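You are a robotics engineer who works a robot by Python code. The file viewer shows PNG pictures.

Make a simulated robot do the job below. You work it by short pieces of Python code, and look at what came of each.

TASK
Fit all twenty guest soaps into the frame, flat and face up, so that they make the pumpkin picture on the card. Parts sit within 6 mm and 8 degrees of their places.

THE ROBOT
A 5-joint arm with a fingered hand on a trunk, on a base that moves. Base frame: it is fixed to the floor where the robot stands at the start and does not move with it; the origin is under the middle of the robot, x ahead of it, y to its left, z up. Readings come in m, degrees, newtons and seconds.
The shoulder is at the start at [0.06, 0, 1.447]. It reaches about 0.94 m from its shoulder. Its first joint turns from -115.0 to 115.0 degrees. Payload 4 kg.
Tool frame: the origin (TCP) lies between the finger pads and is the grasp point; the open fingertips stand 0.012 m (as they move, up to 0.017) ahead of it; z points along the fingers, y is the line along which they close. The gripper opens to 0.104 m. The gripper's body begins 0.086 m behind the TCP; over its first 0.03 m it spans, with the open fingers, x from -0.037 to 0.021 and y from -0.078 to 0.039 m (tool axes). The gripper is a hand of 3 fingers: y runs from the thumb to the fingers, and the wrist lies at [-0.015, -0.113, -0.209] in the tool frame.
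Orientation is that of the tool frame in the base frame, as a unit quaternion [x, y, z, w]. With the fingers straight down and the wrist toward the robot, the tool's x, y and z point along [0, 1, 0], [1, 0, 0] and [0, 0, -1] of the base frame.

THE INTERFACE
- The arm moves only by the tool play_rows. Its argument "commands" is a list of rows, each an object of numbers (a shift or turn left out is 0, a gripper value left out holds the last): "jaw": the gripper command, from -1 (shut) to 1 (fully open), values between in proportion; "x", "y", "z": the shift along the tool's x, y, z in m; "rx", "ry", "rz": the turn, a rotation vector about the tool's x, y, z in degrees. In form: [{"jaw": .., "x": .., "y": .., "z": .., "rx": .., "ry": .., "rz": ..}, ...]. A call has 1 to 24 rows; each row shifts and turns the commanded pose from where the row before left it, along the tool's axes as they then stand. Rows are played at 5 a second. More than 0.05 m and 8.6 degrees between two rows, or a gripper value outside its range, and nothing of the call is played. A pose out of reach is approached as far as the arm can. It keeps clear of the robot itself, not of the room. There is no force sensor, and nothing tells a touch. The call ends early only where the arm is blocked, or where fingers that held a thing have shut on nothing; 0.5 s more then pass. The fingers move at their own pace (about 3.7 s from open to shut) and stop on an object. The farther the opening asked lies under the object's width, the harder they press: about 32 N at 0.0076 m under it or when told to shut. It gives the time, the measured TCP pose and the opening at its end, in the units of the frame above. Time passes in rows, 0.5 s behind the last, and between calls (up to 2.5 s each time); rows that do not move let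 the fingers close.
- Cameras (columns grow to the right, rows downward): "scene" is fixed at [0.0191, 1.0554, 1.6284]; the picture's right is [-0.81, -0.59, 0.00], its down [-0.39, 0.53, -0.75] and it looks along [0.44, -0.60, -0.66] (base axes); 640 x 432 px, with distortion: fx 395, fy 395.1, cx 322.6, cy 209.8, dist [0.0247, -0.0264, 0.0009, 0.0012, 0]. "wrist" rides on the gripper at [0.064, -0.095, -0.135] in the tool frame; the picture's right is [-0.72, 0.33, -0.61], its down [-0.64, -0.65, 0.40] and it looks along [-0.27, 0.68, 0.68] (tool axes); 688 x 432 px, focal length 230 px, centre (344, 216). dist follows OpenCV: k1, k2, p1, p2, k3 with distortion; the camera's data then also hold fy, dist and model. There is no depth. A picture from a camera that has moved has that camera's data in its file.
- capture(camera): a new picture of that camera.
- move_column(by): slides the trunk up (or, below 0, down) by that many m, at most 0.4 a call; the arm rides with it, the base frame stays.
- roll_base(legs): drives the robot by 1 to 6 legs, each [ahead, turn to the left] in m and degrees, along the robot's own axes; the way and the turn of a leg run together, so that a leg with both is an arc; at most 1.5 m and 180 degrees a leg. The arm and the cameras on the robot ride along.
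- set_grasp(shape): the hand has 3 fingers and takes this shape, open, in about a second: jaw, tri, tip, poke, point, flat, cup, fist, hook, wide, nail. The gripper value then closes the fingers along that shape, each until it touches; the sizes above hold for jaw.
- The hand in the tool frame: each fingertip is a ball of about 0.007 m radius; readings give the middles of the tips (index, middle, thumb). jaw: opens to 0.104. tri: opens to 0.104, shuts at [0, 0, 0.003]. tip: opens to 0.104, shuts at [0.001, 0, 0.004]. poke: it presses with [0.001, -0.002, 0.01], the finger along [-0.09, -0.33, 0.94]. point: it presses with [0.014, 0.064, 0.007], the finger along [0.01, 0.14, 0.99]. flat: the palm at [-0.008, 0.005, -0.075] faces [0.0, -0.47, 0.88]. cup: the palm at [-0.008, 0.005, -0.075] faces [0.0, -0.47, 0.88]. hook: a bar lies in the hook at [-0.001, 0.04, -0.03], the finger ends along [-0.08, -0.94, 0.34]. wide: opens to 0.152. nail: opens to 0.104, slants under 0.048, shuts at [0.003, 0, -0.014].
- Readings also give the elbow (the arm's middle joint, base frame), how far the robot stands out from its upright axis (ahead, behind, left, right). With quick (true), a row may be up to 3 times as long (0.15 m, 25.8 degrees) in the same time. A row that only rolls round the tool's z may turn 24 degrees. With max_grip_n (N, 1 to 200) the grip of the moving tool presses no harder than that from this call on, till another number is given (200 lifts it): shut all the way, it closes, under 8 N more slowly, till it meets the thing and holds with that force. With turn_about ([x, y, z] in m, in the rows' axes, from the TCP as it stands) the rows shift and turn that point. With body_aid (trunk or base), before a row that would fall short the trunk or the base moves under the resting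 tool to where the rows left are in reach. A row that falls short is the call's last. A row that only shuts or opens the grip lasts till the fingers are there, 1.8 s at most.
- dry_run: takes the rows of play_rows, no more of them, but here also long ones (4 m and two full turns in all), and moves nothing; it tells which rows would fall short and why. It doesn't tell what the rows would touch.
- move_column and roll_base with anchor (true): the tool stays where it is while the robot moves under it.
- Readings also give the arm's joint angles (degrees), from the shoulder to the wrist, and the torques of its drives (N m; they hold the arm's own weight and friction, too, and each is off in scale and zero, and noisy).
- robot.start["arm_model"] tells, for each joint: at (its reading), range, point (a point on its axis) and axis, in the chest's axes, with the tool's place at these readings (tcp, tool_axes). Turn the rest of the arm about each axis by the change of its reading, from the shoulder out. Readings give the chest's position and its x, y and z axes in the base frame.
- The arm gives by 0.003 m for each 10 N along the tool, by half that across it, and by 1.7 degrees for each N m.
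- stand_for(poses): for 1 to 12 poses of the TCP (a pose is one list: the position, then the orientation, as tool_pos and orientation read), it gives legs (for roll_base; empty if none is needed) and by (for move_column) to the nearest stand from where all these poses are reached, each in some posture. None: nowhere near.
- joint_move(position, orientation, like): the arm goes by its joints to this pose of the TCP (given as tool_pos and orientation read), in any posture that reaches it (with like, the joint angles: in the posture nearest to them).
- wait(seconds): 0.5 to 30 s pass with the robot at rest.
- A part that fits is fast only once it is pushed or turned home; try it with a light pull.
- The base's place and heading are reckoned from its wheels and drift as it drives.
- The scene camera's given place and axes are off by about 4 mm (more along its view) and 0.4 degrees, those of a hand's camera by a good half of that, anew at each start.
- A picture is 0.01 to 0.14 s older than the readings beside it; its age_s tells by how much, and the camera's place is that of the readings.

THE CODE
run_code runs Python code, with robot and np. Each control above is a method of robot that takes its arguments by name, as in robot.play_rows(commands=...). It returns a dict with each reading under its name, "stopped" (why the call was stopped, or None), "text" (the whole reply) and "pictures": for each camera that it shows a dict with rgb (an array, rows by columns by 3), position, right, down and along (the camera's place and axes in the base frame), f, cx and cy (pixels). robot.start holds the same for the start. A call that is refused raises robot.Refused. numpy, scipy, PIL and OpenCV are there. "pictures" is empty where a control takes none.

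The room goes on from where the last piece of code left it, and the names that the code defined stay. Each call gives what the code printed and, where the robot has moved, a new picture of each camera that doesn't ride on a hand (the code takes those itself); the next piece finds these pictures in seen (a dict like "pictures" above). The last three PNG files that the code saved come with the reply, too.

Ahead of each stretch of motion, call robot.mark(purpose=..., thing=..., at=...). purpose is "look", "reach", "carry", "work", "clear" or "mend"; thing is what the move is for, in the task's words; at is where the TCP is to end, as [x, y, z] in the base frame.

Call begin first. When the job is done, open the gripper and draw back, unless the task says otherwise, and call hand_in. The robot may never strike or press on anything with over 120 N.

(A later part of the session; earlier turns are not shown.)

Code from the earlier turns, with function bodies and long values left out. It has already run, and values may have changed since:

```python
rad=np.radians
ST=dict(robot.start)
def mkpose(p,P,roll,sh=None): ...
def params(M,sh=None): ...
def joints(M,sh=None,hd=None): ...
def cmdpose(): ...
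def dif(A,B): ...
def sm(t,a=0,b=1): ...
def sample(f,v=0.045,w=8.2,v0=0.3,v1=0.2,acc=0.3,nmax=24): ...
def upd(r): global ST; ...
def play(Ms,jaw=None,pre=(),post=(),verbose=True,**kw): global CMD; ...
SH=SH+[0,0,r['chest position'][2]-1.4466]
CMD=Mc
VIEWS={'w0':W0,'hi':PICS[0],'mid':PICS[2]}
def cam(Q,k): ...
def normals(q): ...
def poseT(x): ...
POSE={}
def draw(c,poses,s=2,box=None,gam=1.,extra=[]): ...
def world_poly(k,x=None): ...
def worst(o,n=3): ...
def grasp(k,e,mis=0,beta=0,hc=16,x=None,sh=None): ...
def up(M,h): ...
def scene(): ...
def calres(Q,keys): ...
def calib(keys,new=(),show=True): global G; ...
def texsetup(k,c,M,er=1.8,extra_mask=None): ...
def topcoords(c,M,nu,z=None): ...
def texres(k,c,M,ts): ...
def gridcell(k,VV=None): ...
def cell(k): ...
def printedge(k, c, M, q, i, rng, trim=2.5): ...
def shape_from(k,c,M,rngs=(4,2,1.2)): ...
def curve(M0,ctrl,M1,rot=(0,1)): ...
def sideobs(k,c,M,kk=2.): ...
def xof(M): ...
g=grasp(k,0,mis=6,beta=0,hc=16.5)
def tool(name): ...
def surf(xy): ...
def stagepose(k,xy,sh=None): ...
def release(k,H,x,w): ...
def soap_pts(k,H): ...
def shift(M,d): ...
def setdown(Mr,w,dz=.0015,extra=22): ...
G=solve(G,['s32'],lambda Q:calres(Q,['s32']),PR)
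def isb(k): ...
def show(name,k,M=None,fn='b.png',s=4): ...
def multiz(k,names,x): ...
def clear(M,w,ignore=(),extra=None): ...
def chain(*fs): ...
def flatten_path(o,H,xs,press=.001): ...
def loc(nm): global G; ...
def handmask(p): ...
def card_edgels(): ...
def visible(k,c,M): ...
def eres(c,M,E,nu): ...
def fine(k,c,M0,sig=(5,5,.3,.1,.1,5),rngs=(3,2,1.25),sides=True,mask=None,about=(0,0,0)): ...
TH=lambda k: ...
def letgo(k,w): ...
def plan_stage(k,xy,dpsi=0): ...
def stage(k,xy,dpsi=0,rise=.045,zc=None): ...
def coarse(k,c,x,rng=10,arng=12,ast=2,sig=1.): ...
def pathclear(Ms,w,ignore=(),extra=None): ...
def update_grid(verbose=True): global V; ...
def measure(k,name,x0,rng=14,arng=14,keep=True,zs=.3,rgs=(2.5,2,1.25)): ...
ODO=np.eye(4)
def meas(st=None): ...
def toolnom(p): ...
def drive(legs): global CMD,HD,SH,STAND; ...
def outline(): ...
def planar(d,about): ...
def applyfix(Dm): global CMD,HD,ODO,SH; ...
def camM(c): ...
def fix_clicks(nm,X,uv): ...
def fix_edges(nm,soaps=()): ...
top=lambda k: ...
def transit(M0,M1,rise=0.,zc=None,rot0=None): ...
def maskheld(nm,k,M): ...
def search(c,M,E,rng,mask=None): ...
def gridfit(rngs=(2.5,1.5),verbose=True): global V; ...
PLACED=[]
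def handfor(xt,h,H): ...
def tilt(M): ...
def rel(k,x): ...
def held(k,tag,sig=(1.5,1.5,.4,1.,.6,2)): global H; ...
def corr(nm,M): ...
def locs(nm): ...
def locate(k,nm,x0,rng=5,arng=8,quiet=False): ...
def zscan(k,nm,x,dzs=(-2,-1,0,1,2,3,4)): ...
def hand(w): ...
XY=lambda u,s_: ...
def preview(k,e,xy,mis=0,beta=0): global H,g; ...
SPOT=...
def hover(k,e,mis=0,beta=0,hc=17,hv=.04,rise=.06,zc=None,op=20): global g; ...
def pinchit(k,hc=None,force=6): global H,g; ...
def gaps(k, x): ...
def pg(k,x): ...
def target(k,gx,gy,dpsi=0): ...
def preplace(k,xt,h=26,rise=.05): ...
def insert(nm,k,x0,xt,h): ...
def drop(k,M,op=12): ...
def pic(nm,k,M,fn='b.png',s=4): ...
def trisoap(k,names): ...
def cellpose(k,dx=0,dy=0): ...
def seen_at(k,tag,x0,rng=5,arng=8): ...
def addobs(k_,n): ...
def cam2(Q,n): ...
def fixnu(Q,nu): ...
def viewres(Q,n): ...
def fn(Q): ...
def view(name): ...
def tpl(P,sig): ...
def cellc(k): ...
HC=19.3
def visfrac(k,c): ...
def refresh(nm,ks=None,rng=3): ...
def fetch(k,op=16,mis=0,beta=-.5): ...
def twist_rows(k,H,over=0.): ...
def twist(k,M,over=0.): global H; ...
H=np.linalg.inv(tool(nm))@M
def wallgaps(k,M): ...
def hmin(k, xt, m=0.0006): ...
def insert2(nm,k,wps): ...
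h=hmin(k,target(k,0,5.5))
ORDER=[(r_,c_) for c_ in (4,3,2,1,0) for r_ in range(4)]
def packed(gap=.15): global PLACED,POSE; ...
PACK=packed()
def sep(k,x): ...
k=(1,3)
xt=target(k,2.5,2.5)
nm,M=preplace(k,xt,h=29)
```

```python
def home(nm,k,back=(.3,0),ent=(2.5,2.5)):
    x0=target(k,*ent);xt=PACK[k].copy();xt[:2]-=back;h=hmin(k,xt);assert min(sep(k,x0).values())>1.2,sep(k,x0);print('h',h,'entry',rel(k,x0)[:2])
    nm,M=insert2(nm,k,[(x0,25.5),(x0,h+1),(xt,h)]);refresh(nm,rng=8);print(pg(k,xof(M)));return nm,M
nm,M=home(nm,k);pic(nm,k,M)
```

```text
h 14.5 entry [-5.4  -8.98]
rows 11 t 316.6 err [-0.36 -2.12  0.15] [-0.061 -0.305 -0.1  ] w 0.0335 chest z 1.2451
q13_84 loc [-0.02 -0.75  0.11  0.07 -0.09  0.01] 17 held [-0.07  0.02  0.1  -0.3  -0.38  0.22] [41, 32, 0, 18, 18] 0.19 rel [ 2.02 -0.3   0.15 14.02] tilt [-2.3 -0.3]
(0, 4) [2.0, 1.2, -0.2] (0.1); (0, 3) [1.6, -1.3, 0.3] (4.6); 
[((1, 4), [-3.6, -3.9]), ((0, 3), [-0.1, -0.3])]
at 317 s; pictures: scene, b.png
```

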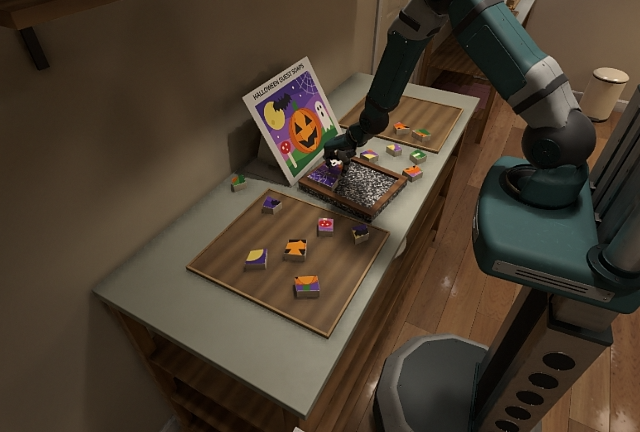

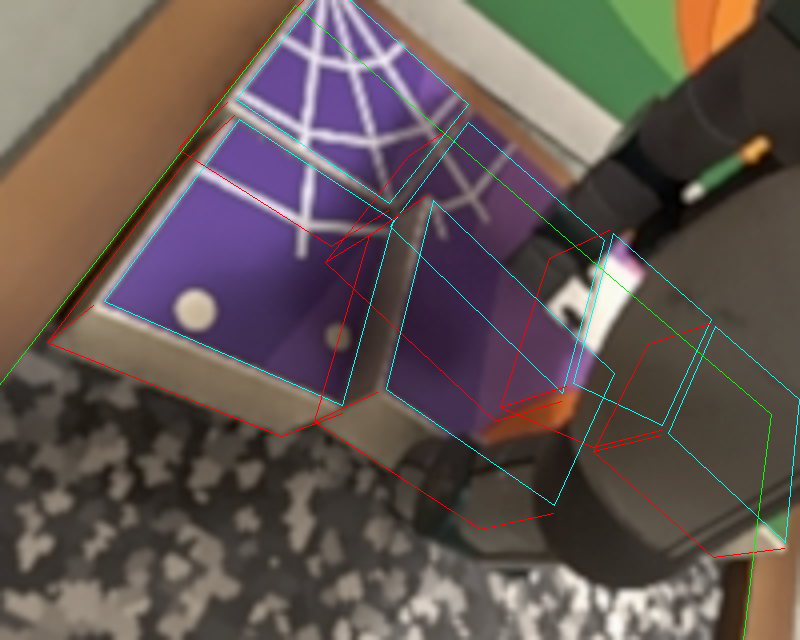

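```python
POSE[(1,4)]=PACK[(1,4)].copy()
nm=drop(k,M);pic(nm,k,POSE[k],'a.png')
k=(2,3);nm,M=fetch(k)
xt=target(k,2.5,2.5);print(sep(k,xt));nm,M=preplace(k,xt,h=28);print(pg(k,xof(M)));pic(nm,k,M)
```

```text
(1, 3) score 0.26 n [49, 46, 0, 0, 0] mad 0.2 moved [-0.03  0.04  0.48] rel [ 1.99 -0.26  0.63]
(1, 4) [2.0, 1.3, -0.2] (0.7); (0, 4) [2.0, 1.2, -0.1] (0.0); (0, 3) [1.6, -0.8, 0.4] (0.5); 
[ 0.39 -0.58  0.12  0.07 -0.08  0.01] [((1, 4), [0.1, 0.9]), ((0, 3), [0.1, 0.2])]
phi -10 w 42.9 fr [-12.  12.] [((2, 3), 7.4), ('trayR', 10.7), ((3, 3), 15.5)]
rows 12 t 320.6 err [-0.64 -1.26  1.46] [0.043 0.126 0.032] w 0.0576 chest z 1.2452
(2, 3) score 0.31 n [83, 57, 0, 0, 0] mad 0.12 moved [-2.07  0.33 -0.11] at [ 554.8 -159.1  -30.8  867.8]
rows 6 t 323.3 err [-0.56 -0.68  0.26] [-0.065  0.074  0.15 ] w 0.0368 chest z 1.2451
w 42.9 [ 0.44 -0.43 -0.14  0.06 -0.15 -0.72] [71, 43, 0, 30, 18] 0.14 tips z [19.8 20.8] [-4.9 -6. ]
{(1, 4): 4.1, (2, 4): 2.4, (3, 4): 0.5, (1, 3): 2.3}
tilt [-1.2 -0. ] target rel [ 0.85 -1.84  0.    0.  ]
rows 13 t 326.3 err [-0.78 -1.1   2.8 ] [-0.013  0.014 -0.119] w 0.0406 chest z 1.2451
p23_88 loc [-1.35 -1.22  0.04  0.13 -0.11  0.01] 24 held [-0.13 -0.49  0.26 -0.6   0.31  2.98] [71, 50, 0, 27, 17] 0.2 rel [-0.81 -4.62  2.86 29.86] tilt [-1.9  0.5]
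(1, 4) [1.9, 1.4, -0.2] (0.2); (0, 4) [1.9, 1.2, -0.1] (0.1); (2, 4) [1.7, 1.5, -0.2] (0.6); (0, 3) [1.5, -0.8, 0.3] (0.2); (1, 3) [1.8, -0.3, 0.8] (0.2); 
[((2, 4), [3.4, 5.1]), ((1, 3), [4.9, 6.2])]
at 326 s; pictures: scene, a.png, b.png
```

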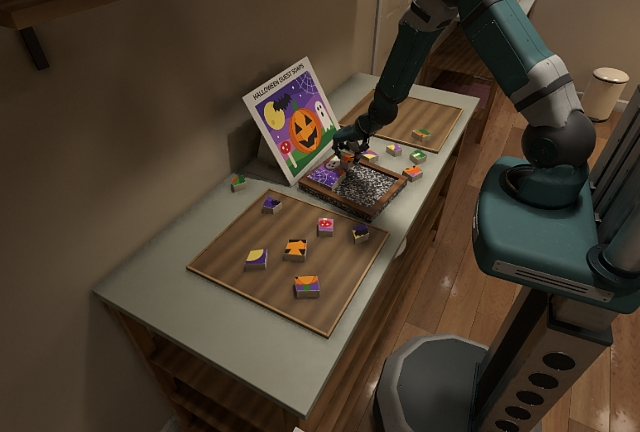

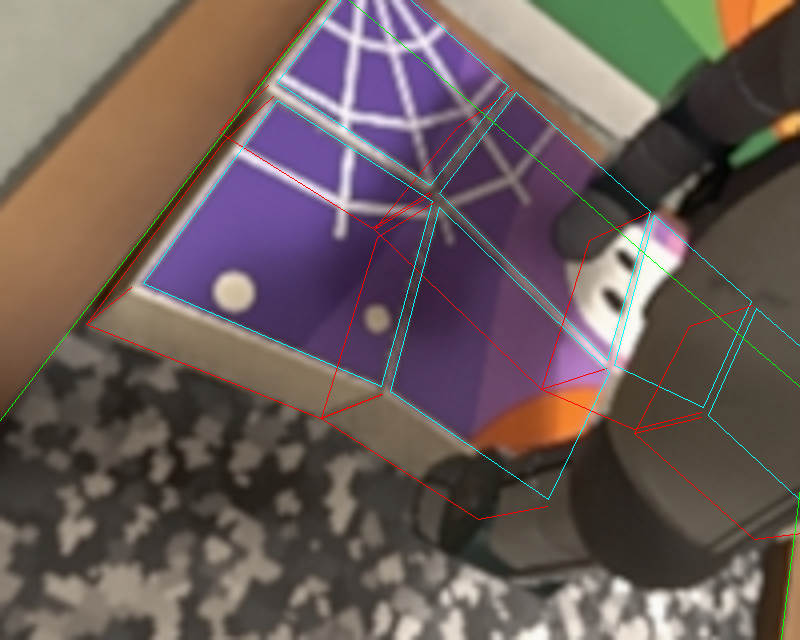

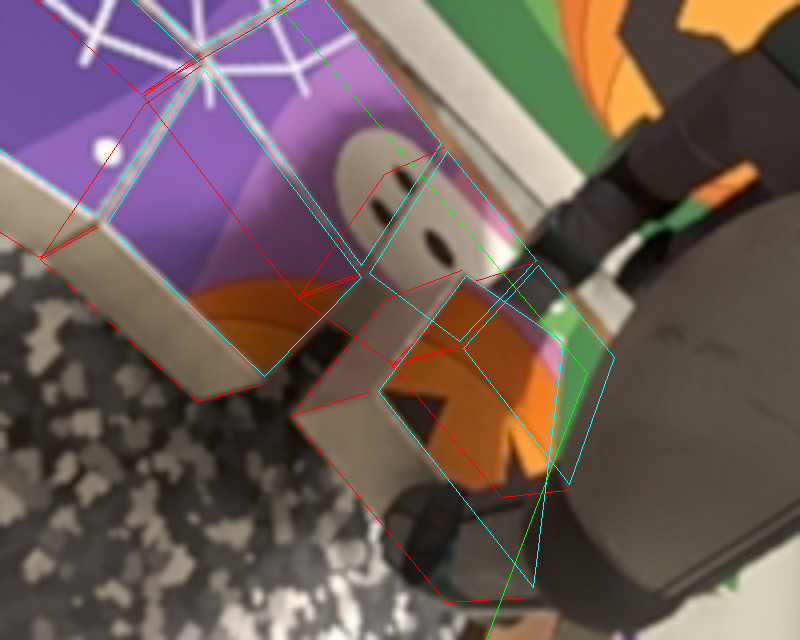

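```python
for n in VIEWS:
    if n[0] in 'pq': print(n,dif(VIEWS[n]['cmd'],tool(n))[0].round(1),end='; ')
print()
def entry(k,m=2.2):
    gx=2.5
    while min(list(sep(k,target(k,gx,2.5)).values())+[9])<m and gx<7: gx+=.25
    return target(k,gx,2.5)
def home(nm,k,back=(.3,.2)):
    x0=entry(k);xt=PACK[k].copy();xt[:2]-=back;h=hmin(k,xt);assert min(list(sep(k,x0).values())+[9])>1.5,sep(k,x0)
    ey=(tool(nm)[1,3]-CMD[1,3])*1000;ff=max(0,ey+1.7);xt[1]+=ff;print('h',h,'entry',rel(k,x0)[:2],'ff',round(ff,1),'tilt',tilt(handfor(xt,h,H)@H))
    nm,M=insert2(nm,k,[(x0,26),(x0,h+1),(xt,h)]);refresh(nm,rng=5);print(pg(k,xof(M)));return nm,M
nm,M=home(nm,k);pic(nm,k,M)
```

```text
p14_36 [-0.1  0.7  0.4]; q14_37 [-0.4  0.3  2.5]; p04_62 [0.3 0.4 1.4]; q04_63 [-0.7 -0.5  0.2]; p24_67 [-0.7 -0.4  0.2]; q24_68 [-0.7 -1.6  0.2]; p34_72 [ 0.4 -0.5  0.3]; q34_73 [-0.  -0.3  0.7]; p03_78 [-0.4  0.4  0.9]; q03_79 [-0.8 -0.6  1. ]; p13_83 [-0.8  0.6  0.8]; q13_84 [-0.6 -0.8  0.2]; p23_88 [-1.4 -1.6  1.6]; 
h 13.25 entry [-1.   -1.59] ff 0.0 tilt [ 0.7 -0. ]
rows 7 t 328.0 err [-0.5  -1.93  1.54] [ 0.084 -0.104 -0.402] w 0.0388 chest z 1.2452
q23_89 loc [-0.24 -0.23  0.03  0.05 -0.04  0.03] 20 held [-0.5   0.16  0.18 -0.38 -0.03 -1.54] [70, 52, 0, 20, 14] 0.16 rel [ 1.69  3.09 -1.58 12.78] tilt [ 0.4 -0.1]
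(1, 4) [1.7, 1.4, -0.1] (0.2); (0, 4) [1.8, 1.1, -0.1] (0.1); (0, 3) [1.3, 1.2, -0.3] (2.0); (1, 3) [2.5, 2.2, -0.1] (2.6); 
[((2, 4), [0.9, 0.2]), ((1, 3), [0.4, -0.5])]
at 328 s; pictures: scene, b.png
```

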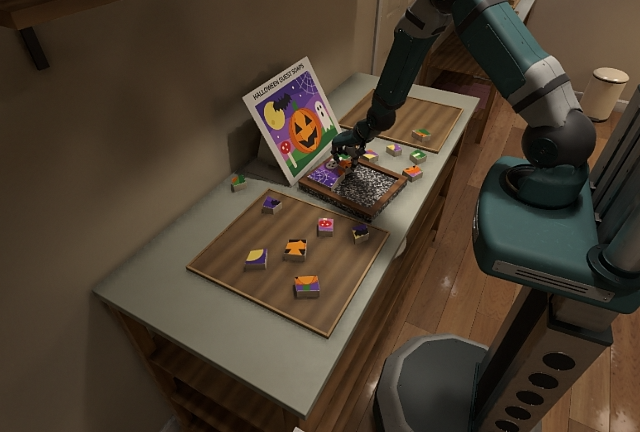

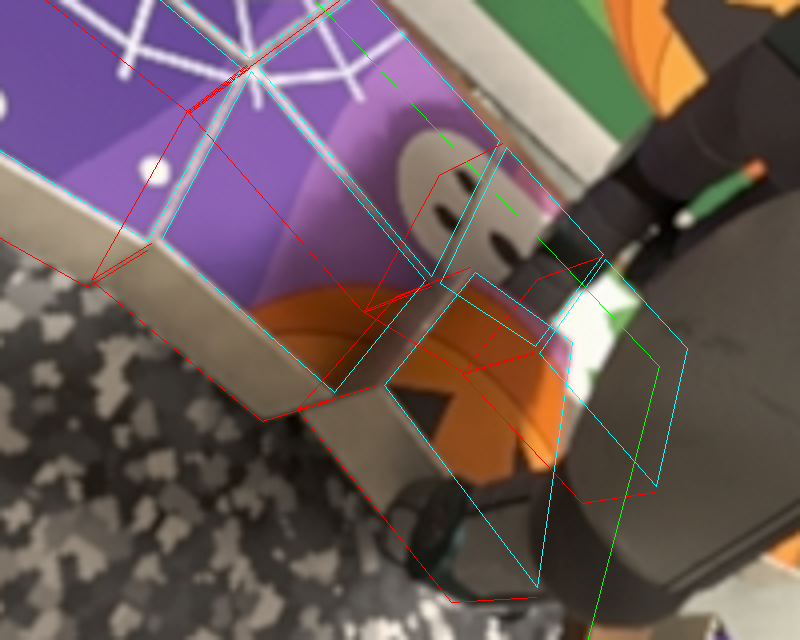

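```python
def home(nm,k):
    x0=entry(k);xt=PACK[k].copy();xt[:2]-=(.3,1.3 if k[0]==0 else .2)
    if k[0]==0: xt[0]-=.3
    h=hmin(k,xt);assert min(list(sep(k,x0).values())+[9])>1.5,sep(k,x0)
    ey=(tool(nm)[1,3]-CMD[1,3])*1000;ff=0 if k[0]==0 else np.clip(ey+.8,-.5,2);xt[1]+=ff;tl=tilt(handfor(xt,h,H)@H)
    if tl[0]>0: xt[1]-=19*rad(tl[0]);x0[1]-=19*rad(tl[0])
    print('h',h,'entry',rel(k,x0)[:2],'ff',round(ff,1),'tilt',tl);assert abs(tl).max()<7.5
    nm,M=insert2(nm,k,[(x0,26),(x0,h+1),(xt,h)]);refresh(nm,rng=5);print(pg(k,xof(M)),wallgaps(k,M));return nm,M
def finish(nm,k,M,fn='b.png'):
    pic(nm,k,M,fn);wg,hz=wallgaps(k,M);r_=rel(k,xof(M))-rel(k,PACK[k])
    assert wg.min()>.6 and hz.max()<19.5 and abs(r_[:2]).max()<3 and abs(r_[2])<3
    nm=drop(k,M);pic(nm,k,POSE[k],fn);assert abs(POSE[k]-PACK[k])[:3].max()<4;return nm
def do(k,fn='b.png',**kw):
    global nm,M
    nm,M=fetch(k,**kw);nm,M=preplace(k,entry(k),h=29);pic(nm,k,M,fn);nm,M=home(nm,k);nm=finish(nm,k,M,fn)
nm=finish(nm,k,M,'a.png')
k=(3,3);do(k)
```

```text
(2, 3) score 0.24 n [75, 51, 0, 0, 0] mad 0.16 moved [ 0.41 -0.85  0.1 ] rel [ 2.1   2.24 -1.48]
(1, 4) [1.8, 1.4, -0.1] (0.0); (0, 4) [1.9, 1.2, -0.1] (0.0); (2, 4) [1.9, 1.9, 0.8] (0.5); (0, 3) [1.3, 1.2, -0.2] (0.1); (1, 3) [2.6, 2.2, -0.1] (0.1); 
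[-0.15 -0.31 -0.13  0.07 -0.    0.07] [((2, 4), [1.1, -0.1]), ((1, 3), [1.1, 0.3])]
phi -13 w 47.1 fr [ 5. -5.] [((3, 3), 6.7), ('trayR', 10.8), ('table', 18.8)]
rows 12 t 332.2 err [ 0.45 -1.51  1.69] [ 0.041 -0.109 -0.283] w 0.0614 chest z 1.2452
(3, 3) score 0.37 n [91, 76, 0, 0, 0] mad 0.15 moved [ 3.93  2.24 -0.22] at [ 467.6 -166.7  -32.4  867.8]
rows 6 t 334.9 err [-1.25 -0.74  0.58] [-0.238 -0.026  0.195] w 0.0421 chest z 1.2451
w 47.1 [ 0.18  0.23 -0.33  0.14  0.   -0.33] [85, 30, 0, 29, 15] 0.19 tips z [19.9 20.4] [-3.6 -6.4]
tilt [-1.2 -0. ] target rel [-5.38 -1.21  0.    0.  ]
rows 12 t 337.8 err [-1.07  1.35 -0.37] [-0.245 -0.199  0.048] w 0.0417 chest z 1.2451
p33_93 loc [-1.08 -0.6   0.19  0.01 -0.09 -0.04] 23 held [-0.06 -0.3  -0.46  0.07  0.68 -0.02] [85, 37, 0, 28, 18] 0.18 rel [-6.51 -2.65  0.   28.08] tilt [-1.3  0.6]
(1, 4) [1.9, 1.4, -0.0] (0.1); (0, 4) [1.7, 1.1, -0.1] (0.2); (2, 4) [1.9, 1.9, 0.0] (0.0); (0, 3) [1.2, 1.3, 0.0] (0.2); (1, 3) [2.4, 2.3, 0.0] (0.2); (2, 3) [2.1, 2.3, -1.4] (0.0); 
h 12.25 entry [-5.38 -1.22] ff 0.2 tilt [-0.8 -0. ]
rows 9 t 339.9 err [-0.11 -1.25  1.89] [-0.142  0.064 -0.098] w 0.0417 chest z 1.2451
q33_94 loc [-0.34 -1.1   0.15  0.11 -0.03 -0.03] 19 held [ 0.04  0.08  0.04  0.06 -0.12  0.36] [85, 39, 0, 14, 17] 0.16 rel [ 1.82  2.07  0.4  14.19] tilt [-0.9  0.1]
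(1, 4) [1.9, 1.5, -0.0] (0.1); (0, 4) [1.6, 1.2, -0.1] (0.1); (2, 4) [2.0, 1.7, -0.1] (0.2); (0, 3) [1.2, 1.3, 0.0] (0.0); (1, 3) [2.4, 2.3, -0.0] (0.0); (2, 3) [2.1, 2.3, -1.4] (0.0); 
[('wall', [3.3, 3.6]), ((3, 4), [0.2, 0.0]), ((2, 3), [0.1, 1.8])] (array([ 3.3,  3.6, 40.7, 39. ]), array([14.5, 14.5, 13.8, 14. ]))
(3, 3) score 0.32 n [89, 61, 0, 0, 0] mad 0.14 moved [-0.47 -0.02 -1.4 ] rel [ 1.35  2.05 -1.  ]
(1, 4) [1.8, 1.4, -0.0] (0.0); (0, 4) [1.5, 1.2, -0.2] (0.0); (2, 4) [2.0, 2.0, 0.2] (0.3); (3, 4) [1.7, 2.6, 0.7] (0.4); (0, 3) [1.1, 1.2, 0.0] (0.1); (1, 3) [2.4, 2.3, 0.0] (0.0); (2, 3) [2.1, 2.3, -1.2] (0.1); 
[-0.23 -0.63 -0.15  0.11 -0.04 -0.04] [('wall', [3.8, 3.1]), ((3, 4), [1.6, 0.2]), ((2, 3), [0.9, 1.1])]
at 341 s; pictures: scene, a.png, b.png
```

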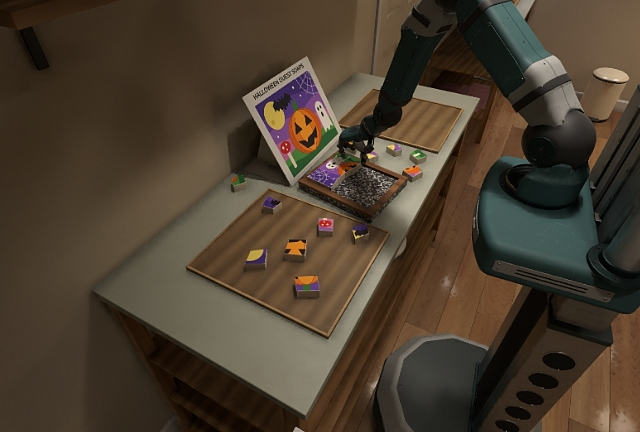

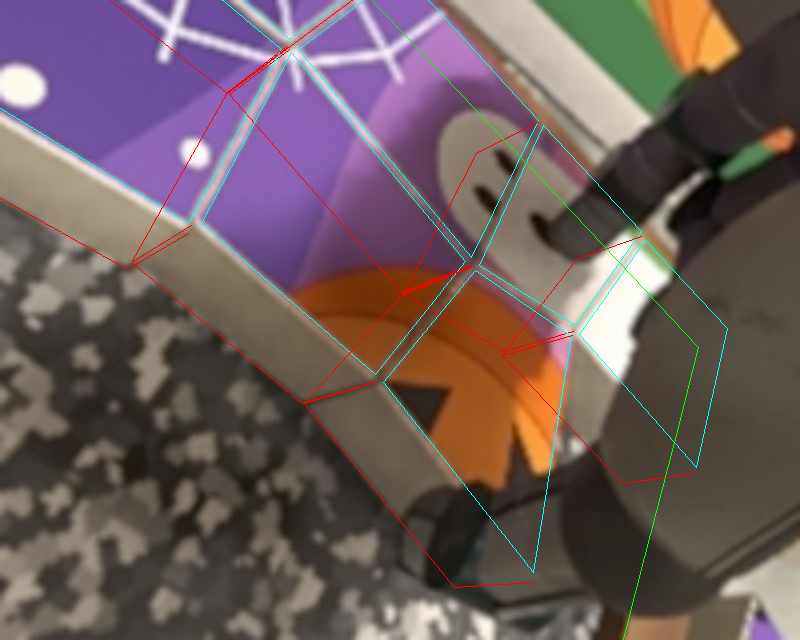

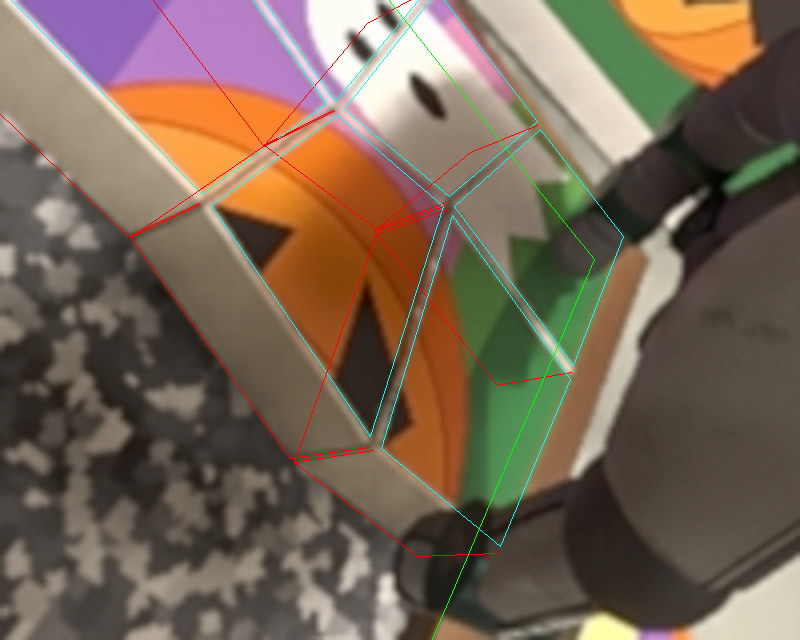

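```python
def refresh(nm,ks=None,rng=3):
    c=cam(G,nm)
    for k_ in (PLACED if ks is None else ks):
        if visfrac(k_,c)<.65 or np.linalg.norm(c['position']-poseT(POSE[k_])[:3,3])>.26: continue
        x=locate(k_,nm,POSE[k_],rng=rng,arng=4,quiet=True);d=x-POSE[k_];POSE[k_]=x
        if np.hypot(*d[:2])>.7 or abs(d[2])>1: print(k_,rel(k_,x)[:3].round(1).tolist(),'(%.1f)'%np.hypot(*d[:2]),end='; ')
    print()
k=(0,2);do(k,'a.png')
k=(1,2);do(k,'b.png')
```

```text
phi 2 w 43.5 fr [-13.  13.] [((0, 2), 7.0), ('trayL', 10.6), ('trayLrim', 16.4)]
rows 10 t 343.6 err [-0.09 -1.46  0.51] [-0.106  0.112 -0.073] w 0.0615 chest z 1.2452
(0, 2) score 0.41 n [56, 57, 0, 0, 0] mad 0.18 moved [-1.88  1.45  0.98] at [642.  447.4  13.6 867.8]
rows 6 t 346.6 err [-0.28 -2.07  0.1 ] [ 0.077 -0.075 -0.25 ] w 0.0366 chest z 1.2451
w 43.5 [-1.05 -0.71 -0.3   0.05 -0.1  -0.69] [49, 40, 0, 29, 15] 0.15 tips z [19.3 20.4] [-4.5 -6.3]
tilt [-2.5  0.1] target rel [-0.3  -1.13  0.    0.  ]
rows 9 t 348.8 err [1.44 0.2  1.64] [ 0.07   0.359 -0.014] w 0.0373 chest z 1.2452
p02_98 loc [ 0.41 -0.55  0.29  0.12 -0.02  0.02] 13 held [ 0.02 -0.3  -0.34  0.34 -0.57  0.65] [49, 32, 0, 28, 16] 0.2 rel [-0.54 -1.61  0.63 29.4 ] tilt [-2.1 -0.1]

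h 13.5 entry [-0.3  -1.13] ff 0 tilt [-1.5  0.1]
rows 6 t 350.4 err [-0.19 -0.19  1.66] [ 0.112  0.133 -0.031] w 0.0373 chest z 1.2451
q02_99 loc [-0.54 -0.72 -0.01  0.09 -0.07  0.09] 11 held [ 0.13 -0.07 -0.16  0.15 -0.36  0.23] [49, 33, 0, 28, 18] 0.24 rel [ 1.52 -1.6   0.02 13.81] tilt [-1.4 -0.1]

[((0, 3), [0.8, 0.8]), ('wall', [3.0, 3.0])] (array([38.9, 48.6,  3. ,  3. ]), array([14.1, 14.4, 13.3, 13.3]))
(0, 2) score 0.32 n [56, 55, 0, 0, 0] mad 0.15 moved [-0.25 -0.9  -1.54] rel [ 1.27 -2.5  -1.52]

[-0.46 -0.64  0.01  0.08 -0.07  0.08] [((0, 3), [2.0, 0.7]), ('wall', [4.4, 3.5])]
phi -4 w 52.8 fr [-0.  0.] [((1, 2), 6.7), ('trayL', 10.7), ('table', 18.7)]
rows 11 t 354.2 err [ 0.76 -1.04  0.71] [-0.166 -0.089  0.037] w 0.0708 chest z 1.2451
(1, 2) score 0.39 n [137, 67, 0, 0, 0] mad 0.15 moved [-1.11  0.86  0.21] at [386.1 612.9  47.6 867.8]
rows 6 t 357.1 err [-1.01 -2.09 -0.29] [-0.042 -0.114 -0.166] w 0.0468 chest z 1.2451
w 52.8 [-2.41 -0.13 -0.    0.09 -0.41 -0.09] [108, 42, 0, 9, 4] 0.2 tips z [19.7 19.8] [-4.6 -5.6]
tilt [-1.8  0. ] target rel [-4.01 -3.34  0.    0.  ]
rows 14 t 360.4 err [-0.15 -1.12  1.64] [ 0.053 -0.126 -0.138] w 0.0461 chest z 1.2451
p12_103 loc [ 0.2  -0.41  0.35  0.15 -0.03  0.05] 10 held [ 0.23 -0.41 -0.46  0.67 -0.24  0.35] [106, 31, 0, 10, 6] 0.17 rel [-4.37 -4.41  0.16 29.54] tilt [-1.1 -0.1]

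h 14.0 entry [-4.01 -3.11] ff 0.5 tilt [-0.2  0. ]
rows 8 t 362.4 err [-0.88 -0.7   0.72] [-0.143 -0.027 -0.006] w 0.0461 chest z 1.2452
q12_104 loc [-0.75 -0.38 -0.2   0.11 -0.05  0.12] 9 held [ 0.22 -0.23 -0.28 -0.59  0.26 -0.12] [108, 34, 0, 10, 3] 0.19 rel [ 2.35  0.86 -0.25 13.45] tilt [-0.9  0.4]
(0, 2) [2.3, 0.3, -0.2] (2.8); 
[((1, 3), [0.8, 0.6]), ((0, 2), [0.2, 0.1])] (array([81.6, 81.8, 47. , 37. ]), array([13.9, 13.6, 13. , 13.2]))
(1, 2) score 0.3 n [126, 58, 0, 0, 0] mad 0.16 moved [-0.55  0.27  0.04] rel [ 1.81  1.13 -0.21]
(1, 3) [3.3, 1.9, -1.1] (1.0); 
[-0.51 -0.23 -0.2   0.1  -0.04  0.1 ] [((1, 3), [1.8, 2.4]), ((0, 2), [0.3, 0.2])]
at 364 s; pictures: scene, a.png, b.png
```

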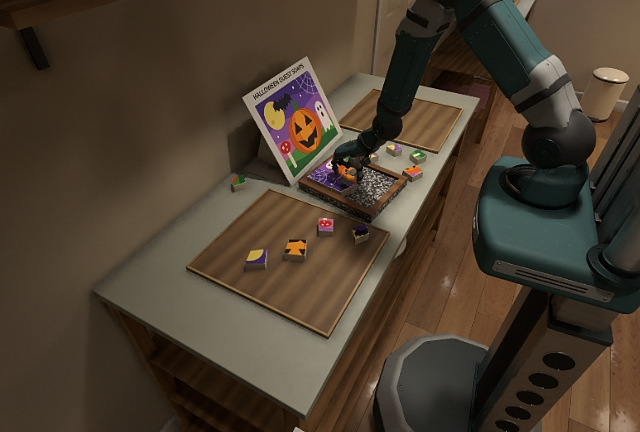

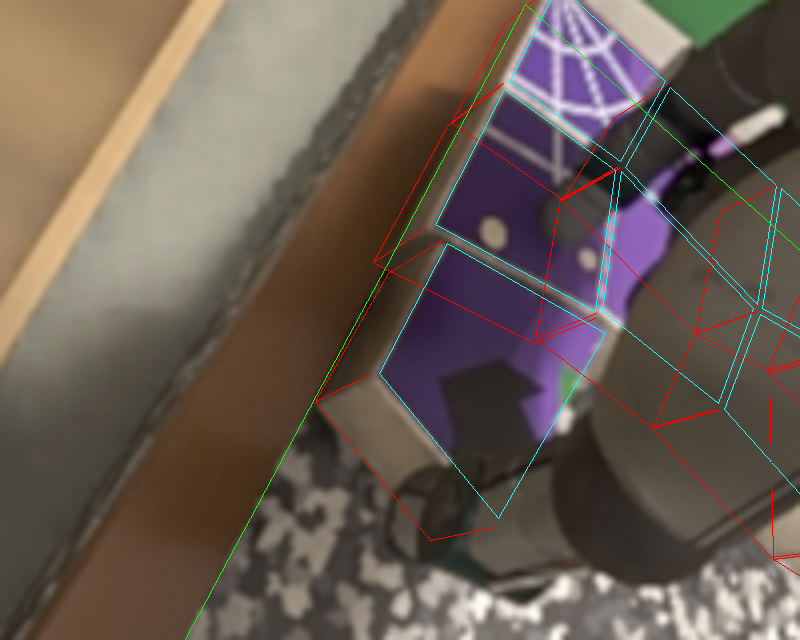

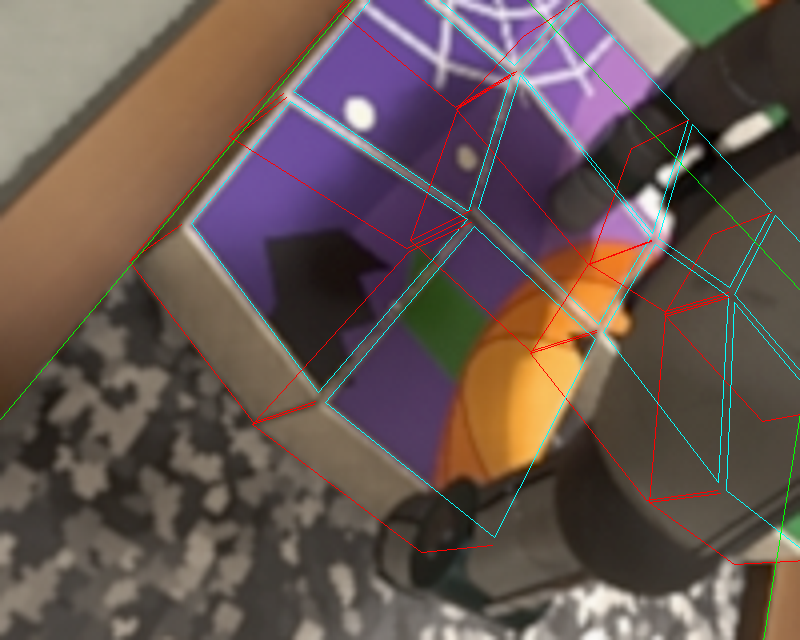

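```python
POSE[(1,3)]=cellpose((1,3),2.4,2.2)
k=(2,2);do(k,'a.png')
k=(3,2);nm,M=fetch(k);nm,M=preplace(k,entry(k),h=30);pic(nm,k,M)
```

```text
phi -2 w 49.7 fr [ 4. -4.] [((2, 2), 6.8), ('trayL', 10.7), ('table', 18.7)]
rows 10 t 366.3 err [1.9  0.86 0.81] [-0.036 -0.059  0.003] w 0.0676 chest z 1.2451
(2, 2) score 0.47 n [69, 53, 0, 0, 0] mad 0.11 moved [ 0.78  0.81 -0.38] at [479.  542.8  35.6 867.8]
rows 6 t 369.3 err [ 0.73 -0.74  0.6 ] [ 0.14   0.069 -0.187] w 0.0444 chest z 1.2451
w 49.7 [-0.62 -0.2  -0.01 -0.08 -0.02  0.43] [49, 43, 0, 28, 18] 0.1 tips z [19.  19.9] [-3.6 -5.7]
tilt [-4.2  0.6] target rel [-0.8  -0.36  0.    0.  ]
rows 13 t 372.6 err [0.43 0.26 0.5 ] [-0.031 -0.061 -0.045] w 0.044 chest z 1.2451
p22_108 loc [-0.56 -0.15  0.28  0.04 -0.07 -0.04] 10 held [ 0.13  0.15  0.02  0.48  0.4  -0.1 ] [51, 33, 0, 28, 15] 0.12 rel [-1.3  -1.59 -0.18 29.09] tilt [-3.7  1. ]

h 13.25 entry [-0.82 -0.47] ff 0.7 tilt [-3.6  0.5]
rows 7 t 374.3 err [-0.12 -1.48  2.19] [ 0.064 -0.001 -0.238] w 0.044 chest z 1.2451
q22_109 loc [-0.59 -0.68 -0.03  0.08 -0.09  0.05] 8 held [-0.15  0.14  0.18  0.12  0.12 -0.14] [51, 33, 0, 19, 17] 0.14 rel [ 1.68  0.67 -0.39 14.52] tilt [-3.5  0.7]

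[((2, 3), [0.2, 0.9]), ((1, 2), [1.3, 0.9])] (array([40.3, 38.4, 82.3, 82.5]), array([16.5, 16.1, 12.9, 13.2]))
(2, 2) score 0.38 n [62, 55, 0, 0, 0] mad 0.15 moved [ 0.25  0.26 -0.16] rel [ 1.93  0.93 -0.55]

[-0.49 -0.36  0.08  0.08 -0.06  0.04] [((2, 3), [0.3, 0.8]), ((1, 2), [1.0, 0.6])]
phi -31 w 40.6 fr [ 7. -7.] [((3, 2), 6.3), ('table', 11.6), ((1, 1), 16.1)]
rows 8 t 377.6 err [-0.59 -0.22  2.6 ] [ 0.149  0.016 -0.123] w 0.0561 chest z 1.2452
(3, 2) score 0.63 n [95, 77, 0, 0, 0] mad 0.2 moved [0.35 0.12 0.15] at [636.6  39.8  -0.3 859.8]
rows 6 t 380.6 err [-1.35 -0.95  1.5 ] [-0.026 -0.121 -0.151] w 0.036 chest z 1.2451
w 40.6 [-0.06 -0.23 -0.27  0.21 -0.05 -0.49] [91, 55, 0, 35, 17] 0.16 tips z [21.2 21.9] [-3.7 -6.6]
tilt [6.1 1.2] target rel [-0.33 -0.72  0.    0.  ]
rows 8 t 382.7 err [-1.2  -1.31  0.83] [-0.043  0.007 -0.229] w 0.0352 chest z 1.2452
p32_113 loc [-0.41 -0.03 -0.6   0.08 -0.11 -0.04] 12 held [ 0.05 -0.12 -0.06 -0.53  0.24 -0.11] [88, 55, 0, 36, 18] 0.18 rel [-1.69  0.23 -0.17 32.17] tilt [5.5 1.6]
at 383 s; pictures: scene, a.png, b.png
```

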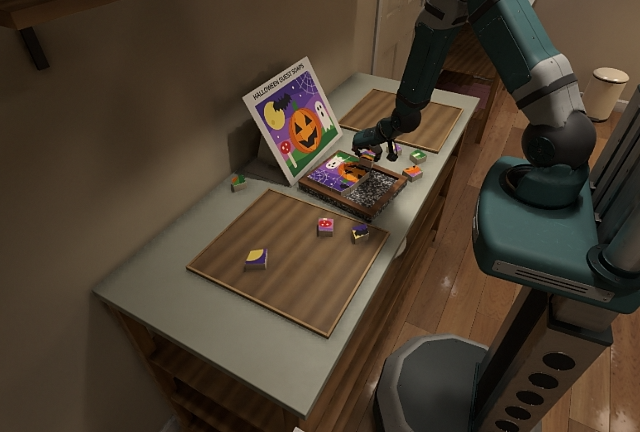

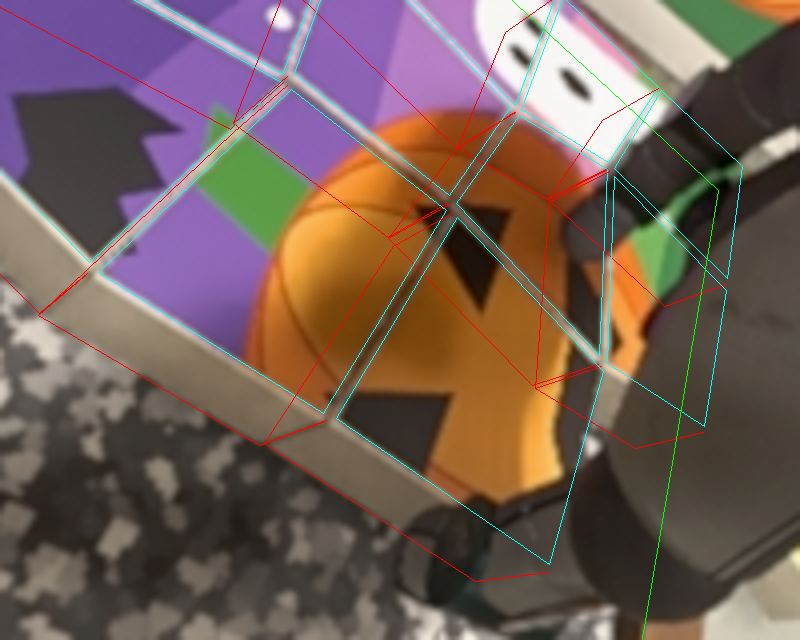

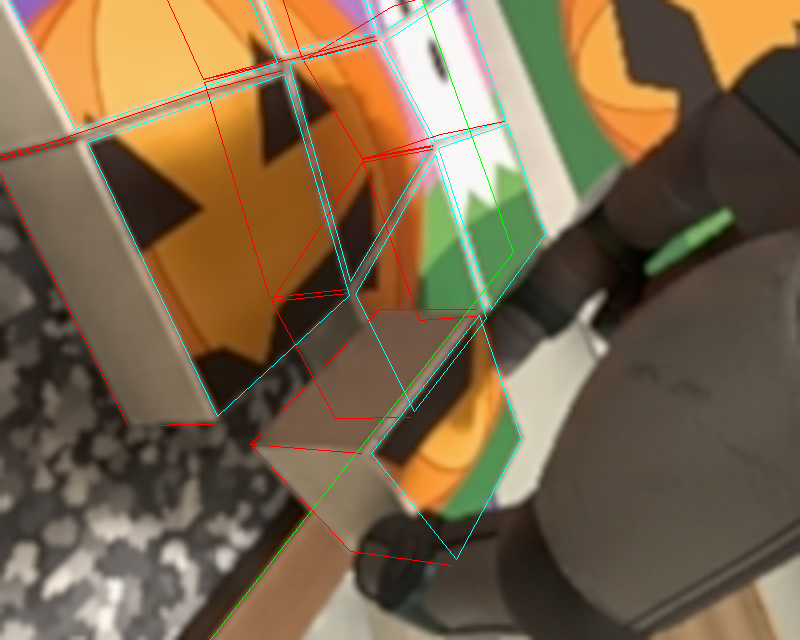

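```python
_hmin=hmin
def hmin(k,xt):
    h=_hmin(k,xt)
    if k[0] in (0,3) or k[1]==0: h+=max(0,11.8-wallgaps(k,handfor(xt,h,H)@H)[1].min())
    return h
nm,M=home(nm,k);nm=finish(nm,k,M)
print({k_:rel(k_,POSE[k_])[:3].round(1).tolist() for k_ in PLACED})
k=(0,1)
for e,mis,b in ((3,0,0),(3,0,3),(3,-8,3),(3,-8,0),(2,8,2)):
    g_=grasp(k,e,mis,b,HC);H_=np.linalg.inv(g_['M'])@poseT(POSE[k]);print(e,mis,b,round(g_['phi']),np.round(g_['fr']),joints(g_['M'])[0].round(),joints(up(g_['M'],.045))[0].round())
    if e==3: Mh=handfor(PACK[k],14,H_);print('   at the cell',joints(Mh)[0].round(),tilt(Mh@H_))
```

```text
h 14.0 entry [-0.32 -2.63] ff -0.2 tilt [5.8 1.2]
rows 7 t 384.6 err [-1.4  -2.35  1.59] [-0.077 -0.343 -0.238] w 0.0352 chest z 1.2451
q32_114 loc [-0.35 -0.32 -0.16  0.03 -0.09  0.06] 12 held [-0.29  0.25  0.17 -1.06 -0.23  0.4 ] [88, 54, 0, 23, 16] 0.17 rel [ 1.65  2.44  0.37 14.11] tilt [4.4 0.7]

[('wall', [3.7, 3.9]), ((3, 3), [-0.1, 0.7]), ((2, 2), [-0.6, -0.2])] (array([ 3.8,  4. , 39.6, 40.8]), array([12.6, 12.2, 15. , 15.6]))
(3, 2) score 0.47 n [91, 71, 0, 0, 0] mad 0.21 moved [ 0.65 -3.22 -2.09] rel [ 2.31 -0.78 -1.72]
(3, 3) [2.2, 2.0, -0.1] (0.8); 
[-0.34 -0.05 -0.07  0.05 -0.11  0.06] [('wall', [1.1, 0.0]), ((3, 3), [1.4, 0.4]), ((2, 2), [3.3, 1.8])]
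{(1, 4): [1.9, 1.4, -0.1], (0, 4): [1.6, 1.3, -0.2], (2, 4): [2.0, 1.9, -0.2], (3, 4): [1.7, 2.6, 0.7], (0, 3): [1.1, 1.4, -0.6], (1, 3): [2.8, 2.4, -0.7], (2, 3): [2.4, 2.3, -1.1], (3, 3): [2.2, 2.0, -0.1], (0, 2): [1.9, 0.6, 0.0], (1, 2): [1.6, 1.3, 0.0], (2, 2): [2.4, 1.3, 0.1], (3, 2): [2.3, -0.8, -1.7]}
3 0 0 -23 [-2.  2.] [ -2.  50. 148. -60. -35.] [ -2.  38. 152. -53. -35.]
   at the cell [  14.   61.   83.   75. -161.] [-33.6   8.2]
3 0 3 -21 [-2.  2.] [ -2.  47. 147. -53. -35.] [ -2.  36. 151. -46. -35.]
   at the cell [  14.   58.   86.   71. -161.] [-31.4   7.3]
3 -8 3 -15 [-12.  -9.] [ -1.  46. 146. -48. -26.] [ -1.  35. 149. -41. -26.]
   at the cell [  13.   61.   82.   75. -149.] [-30.8  11.7]
3 -8 0 -16 [-12.  -9.] [ -1.  48. 147. -54. -26.] [ -1.  37. 151. -47. -26.]
   at the cell [  13.   63.   78.   80. -149.] [-32.9  13. ]
2 8 2 23 [15.  7.] [  5.  52. 148. -61.  37.] [  5.  41. 153. -54.  37.]
at 386 s; pictures: scene, b.png
```

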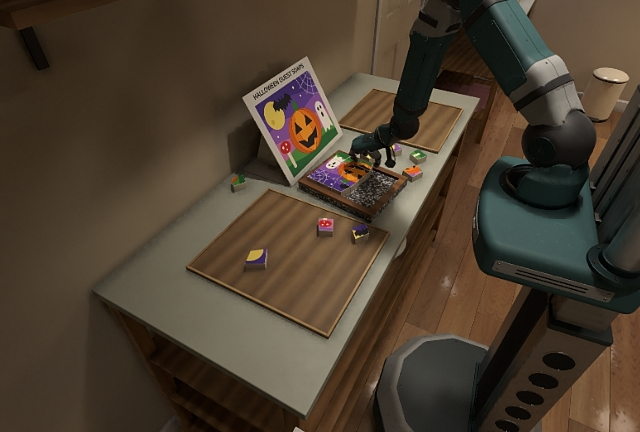

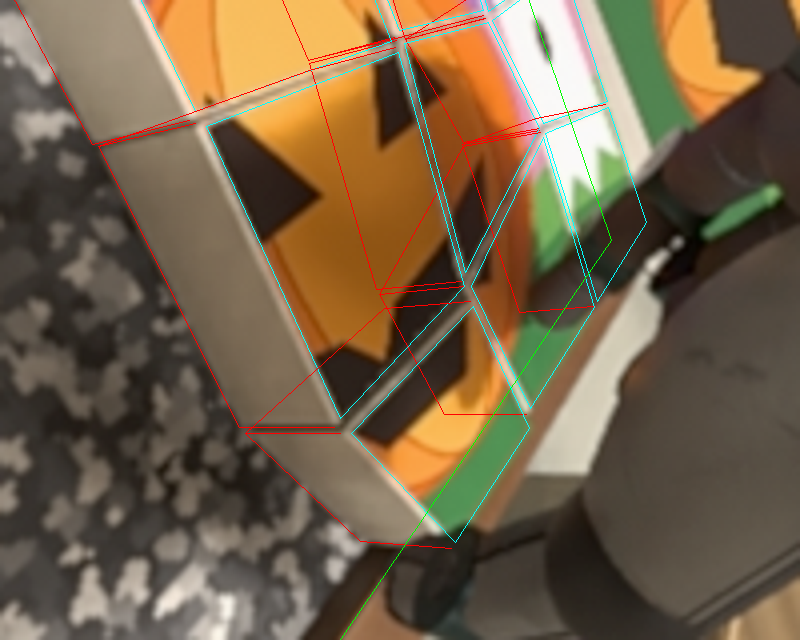

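```python
robot.mark(purpose='clear',thing=TH((3,2)),at=(CMD[:3,3]+[0,0,.06]).tolist())
print([worst(clear(up(CMD,h),ST['gripper_width']),1) for h in (0,.02,.06)])
r=robot.move_column(by=.06);upd(r);Mc=ODO@cmdpose()[0];print(dif(CMD,Mc),r['chest position']);SH[2]+=.06;CMD=Mc;print(params(CMD))
k=(3,1)
for n in ('F1','h02_96','s02_44'):
    if n in VIEWS and visfrac(k,cam(G,n))>.8: POSE[k]=locate(k,n,POSE[k],8)
for e,mis,b in ((1,0,0),(1,10,0),(1,14,0),(2,-10,2),(2,-14,3)):
    g_=grasp(k,e,mis,b,18.5);print(e,mis,joints(g_['M']),worst(clear(g_['M'],(g_['w']+14)/1000,[k]),3),worst(clear(up(g_['M'],.04),(g_['w']+14)/1000,[k]),2));preview(k,e,XY(.66,.40),mis,b)
c=cam(G,'s04_41');draw(c,{},3,(280,0,480,130),.7,outline()).save('a.png')
```

```text
[[((3, 3), 1.9)], [((3, 3), 21.9)], [((3, 3), 61.9)]]
(array([-0.55, -0.56, 61.2 ]), array([-0.061, -0.052, -0.064])) [-0.0426, 0.2962, 1.307]
{'th': np.float64(-17.567535970321916), 'P': np.float64(135.77996633635817), 'roll': np.float64(-37.22602736365488), 'off': np.float64(-0.03129604891076121), 'r': np.float64(0.35980447363113255), 'dz': np.float64(-0.1321955357270148)}
(3, 1) score 0.35 n [61, 80, 0, 0, 0] mad 0.23 moved [-4.96  5.54 -0.19] at [806.5 423.  -30.2 859.8]
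1 0 (array([ 7.857 , 88.2952, 42.8909,  7.8032, 29.9516]), np.float64(0.6733058770044085)) [('card', 8.7), ('table', 9.9), ('wall', 14.9)] [('card', 11.8), ('wall', 14.9)]
(3, 1) phi 19 [-5.  5.] [(2, 37.0, array([ -5.,  63.,  93.,  -5., -34.]), [('trayL', 10.9), ('table', 18.9)])]
1 10 (array([ 7.391 , 90.6281, 35.9837, 15.0644, 17.589 ]), np.float64(0.6831693851471214)) [('table', 9.6), ('wall', 10.3), ('card', 14.1)] [('wall', 10.3), ('card', 17.1)]
(3, 1) phi 11 [ 8. 18.] [(2, 34.0, array([ -6.,  63.,  91.,  -2., -45.]), [('trayL', 8.7), ('table', 16.7)])]
1 14 (array([ 7.1868, 91.5084, 33.6578, 17.1443, 12.7728]), np.float64(0.6859341640737194)) [('wall', 9.3), ('table', 9.6), ('card', 16.6)] [('wall', 9.3), ('card', 18.9)]
(3, 1) phi 8 [14. 24.] [(2, 33.3, array([ -6.,  63.,  91.,  -2., -49.]), [('trayL', 7.9), ('table', 15.9)])]
2 -10 (array([  4.1588,  86.988 ,  46.8427,  -0.0986, -48.672 ]), np.float64(0.6665608789440198)) [('table', 9.3), ('wall', 27.4), ('card', 42.6)] [('wall', 27.4), ('card', 42.6)]
(3, 1) phi -33 [-10. -17.] [(2, 41.8, array([  -8.,   63.,  100.,  -13., -115.]), [('trayL', -0.8), ('table', 7.2)])]
2 -14 (array([  4.4304,  88.7929,  40.7976,   8.0739, -43.1368]), np.float64(0.6765550619226083)) [('table', 8.4), ('wall', 25.7), ('card', 44.2)] [('wall', 25.7), ('card', 44.2)]
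(3, 1) phi -27 [-16. -22.] [(2, 37.7, array([  -8.,   63.,   98.,   -9., -107.]), [('trayL', -0.1), ('table', 7.9)])]
at 387 s; pictures: scene, a.png
```

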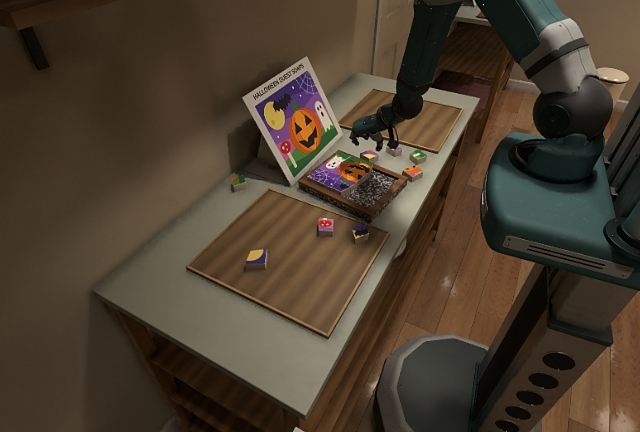

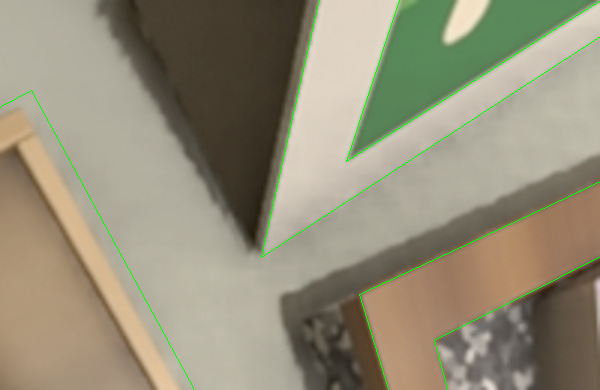

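```python
k=(0,1);SPOT[k]=XY(.535,.47);SPOT[(3,1)]=XY(.665,.385);preview(k,3,SPOT[k],-4,0)
nm=hover(k,3,mis=-4,hc=18.5,rise=0,zc=.975,op=18,hv=.045);POSE[k]=locate(k,nm,POSE[k],8);show(nm,k,fn='a.png')
_measure=measure
def measure(k,name,x0,**kw): return locate(k,name,x0,14,14)
nm,M=pinchit(k)
nm=stage(k,SPOT[k],rise=.06);show(nm,k)
```

```text
(0, 1) phi -20 [-7. -4.] [(2, 31.3, array([ -19.,   72.,   72.,   65., -158.]), [('trayL', 11.1), ('table', 19.1)])]
phi -20 w 41.1 fr [-7. -4.] [((0, 1), 7.6), ('trayL', 9.9), ('table', 17.9)]
rows 9 t 389.2 err [ 1.18 -1.61 -0.99] [ 0.014 -0.033  0.003] w 0.0582 chest z 1.307
(0, 1) score 0.47 n [68, 75, 0, 0, 0] mad 0.24 moved [-0.19  0.51 -0.27] at [ 376.3  396.3 -122.3  867.8]
rows 6 t 392.2 err [ 0.17 -0.8   0.1 ] [-0.151 -0.129  0.164] w 0.0362 chest z 1.307
w 41.1 [ 0.39  0.12  0.2   0.02  0.13 -0.37] [57, 38, 0, 26, 12] 0.21 tips z [17.7 18.2] [-3.5 -6.8]
[(2, 30.9, array([ -19.,   72.,   72.,   66., -159.]), [('trayL', 12.1), ('table', 20.1)])]
carry [('trayL', 28.0), ((2, 0), 36.0), ('table', 36.0)]
end [((0, 0), 36.2), ((2, 0), 70.2), ('trayLrim', 126.2)]
rows 8 t 399.6 err [1.41 0.25 0.78] [ 0.216 -0.229  0.025] w 0.0562 chest z 1.307
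(0, 1) score 0.35 n [65, 44, 0, 0, 0] mad 0.23 moved [1.4  0.97 0.51] at [472.3 535.1  32.  867.8]
at 400 s; pictures: scene, a.png, b.png
```

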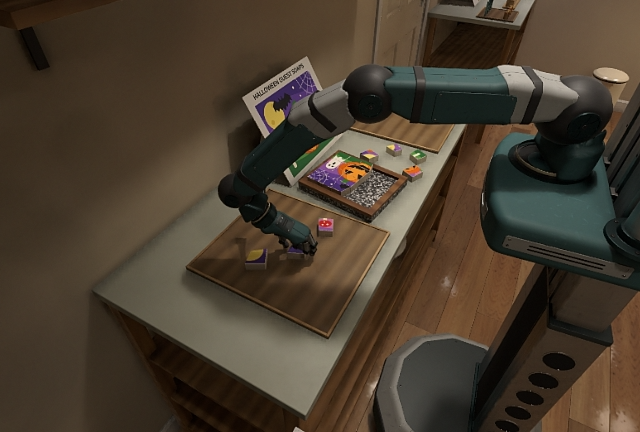

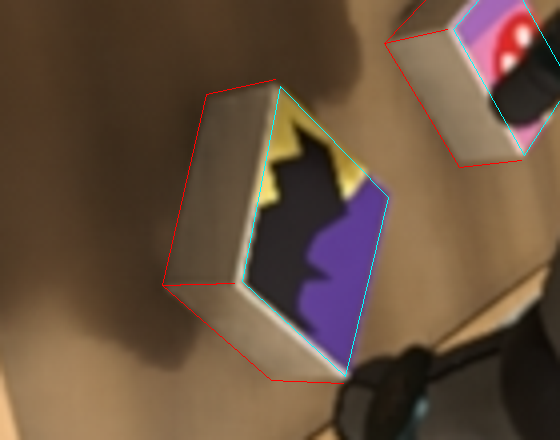

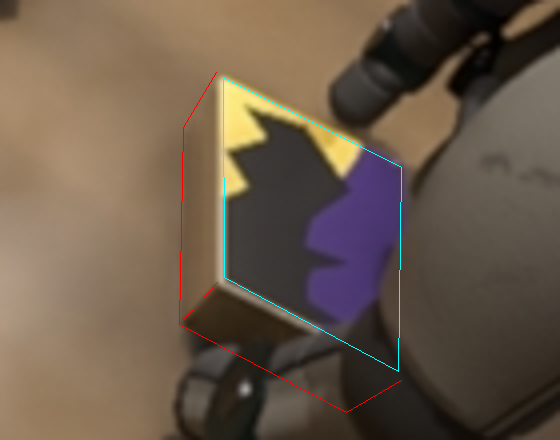

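```python
k=(3,1);g_=grasp(k,2,-9,1,18.5);Ms=sample(transit(CMD,up(g_['M'],.04),rise=.06));print(worst(pathclear(Ms[1:],.06),5))
nm=hover(k,2,mis=-9,beta=1,hc=18.5,op=18);POSE[k]=locate(k,nm,POSE[k],10);show(nm,k)
print(worst(clear(grasp(k,2,-9,1,18.5)['M'],.06),5))
```

```text
[('wall', 25.3), ((3, 1), 30.4), ((0, 1), 34.3), ('trayLrim', 39.5), ('card', 40.1)]
phi -35 w 39.5 fr [ -9. -15.] [((3, 1), 6.0), ('table', 9.9), ('wall', 26.2)]
rows 22 t 404.4 err [ 0.21 -1.04  0.85] [ 0.127  0.017 -0.161] w 0.0566 chest z 1.307
(3, 1) score 0.48 n [69, 80, 0, 0, 0] mad 0.12 moved [ 0.78  0.46 -0.26] at [807.3 423.4 -30.4 859.8]
[((3, 1), 6.9), ('table', 9.9), ('wall', 24.4), ('card', 40.6), ('trayLrim', 48.4)]
at 404 s; pictures: scene, b.png
```

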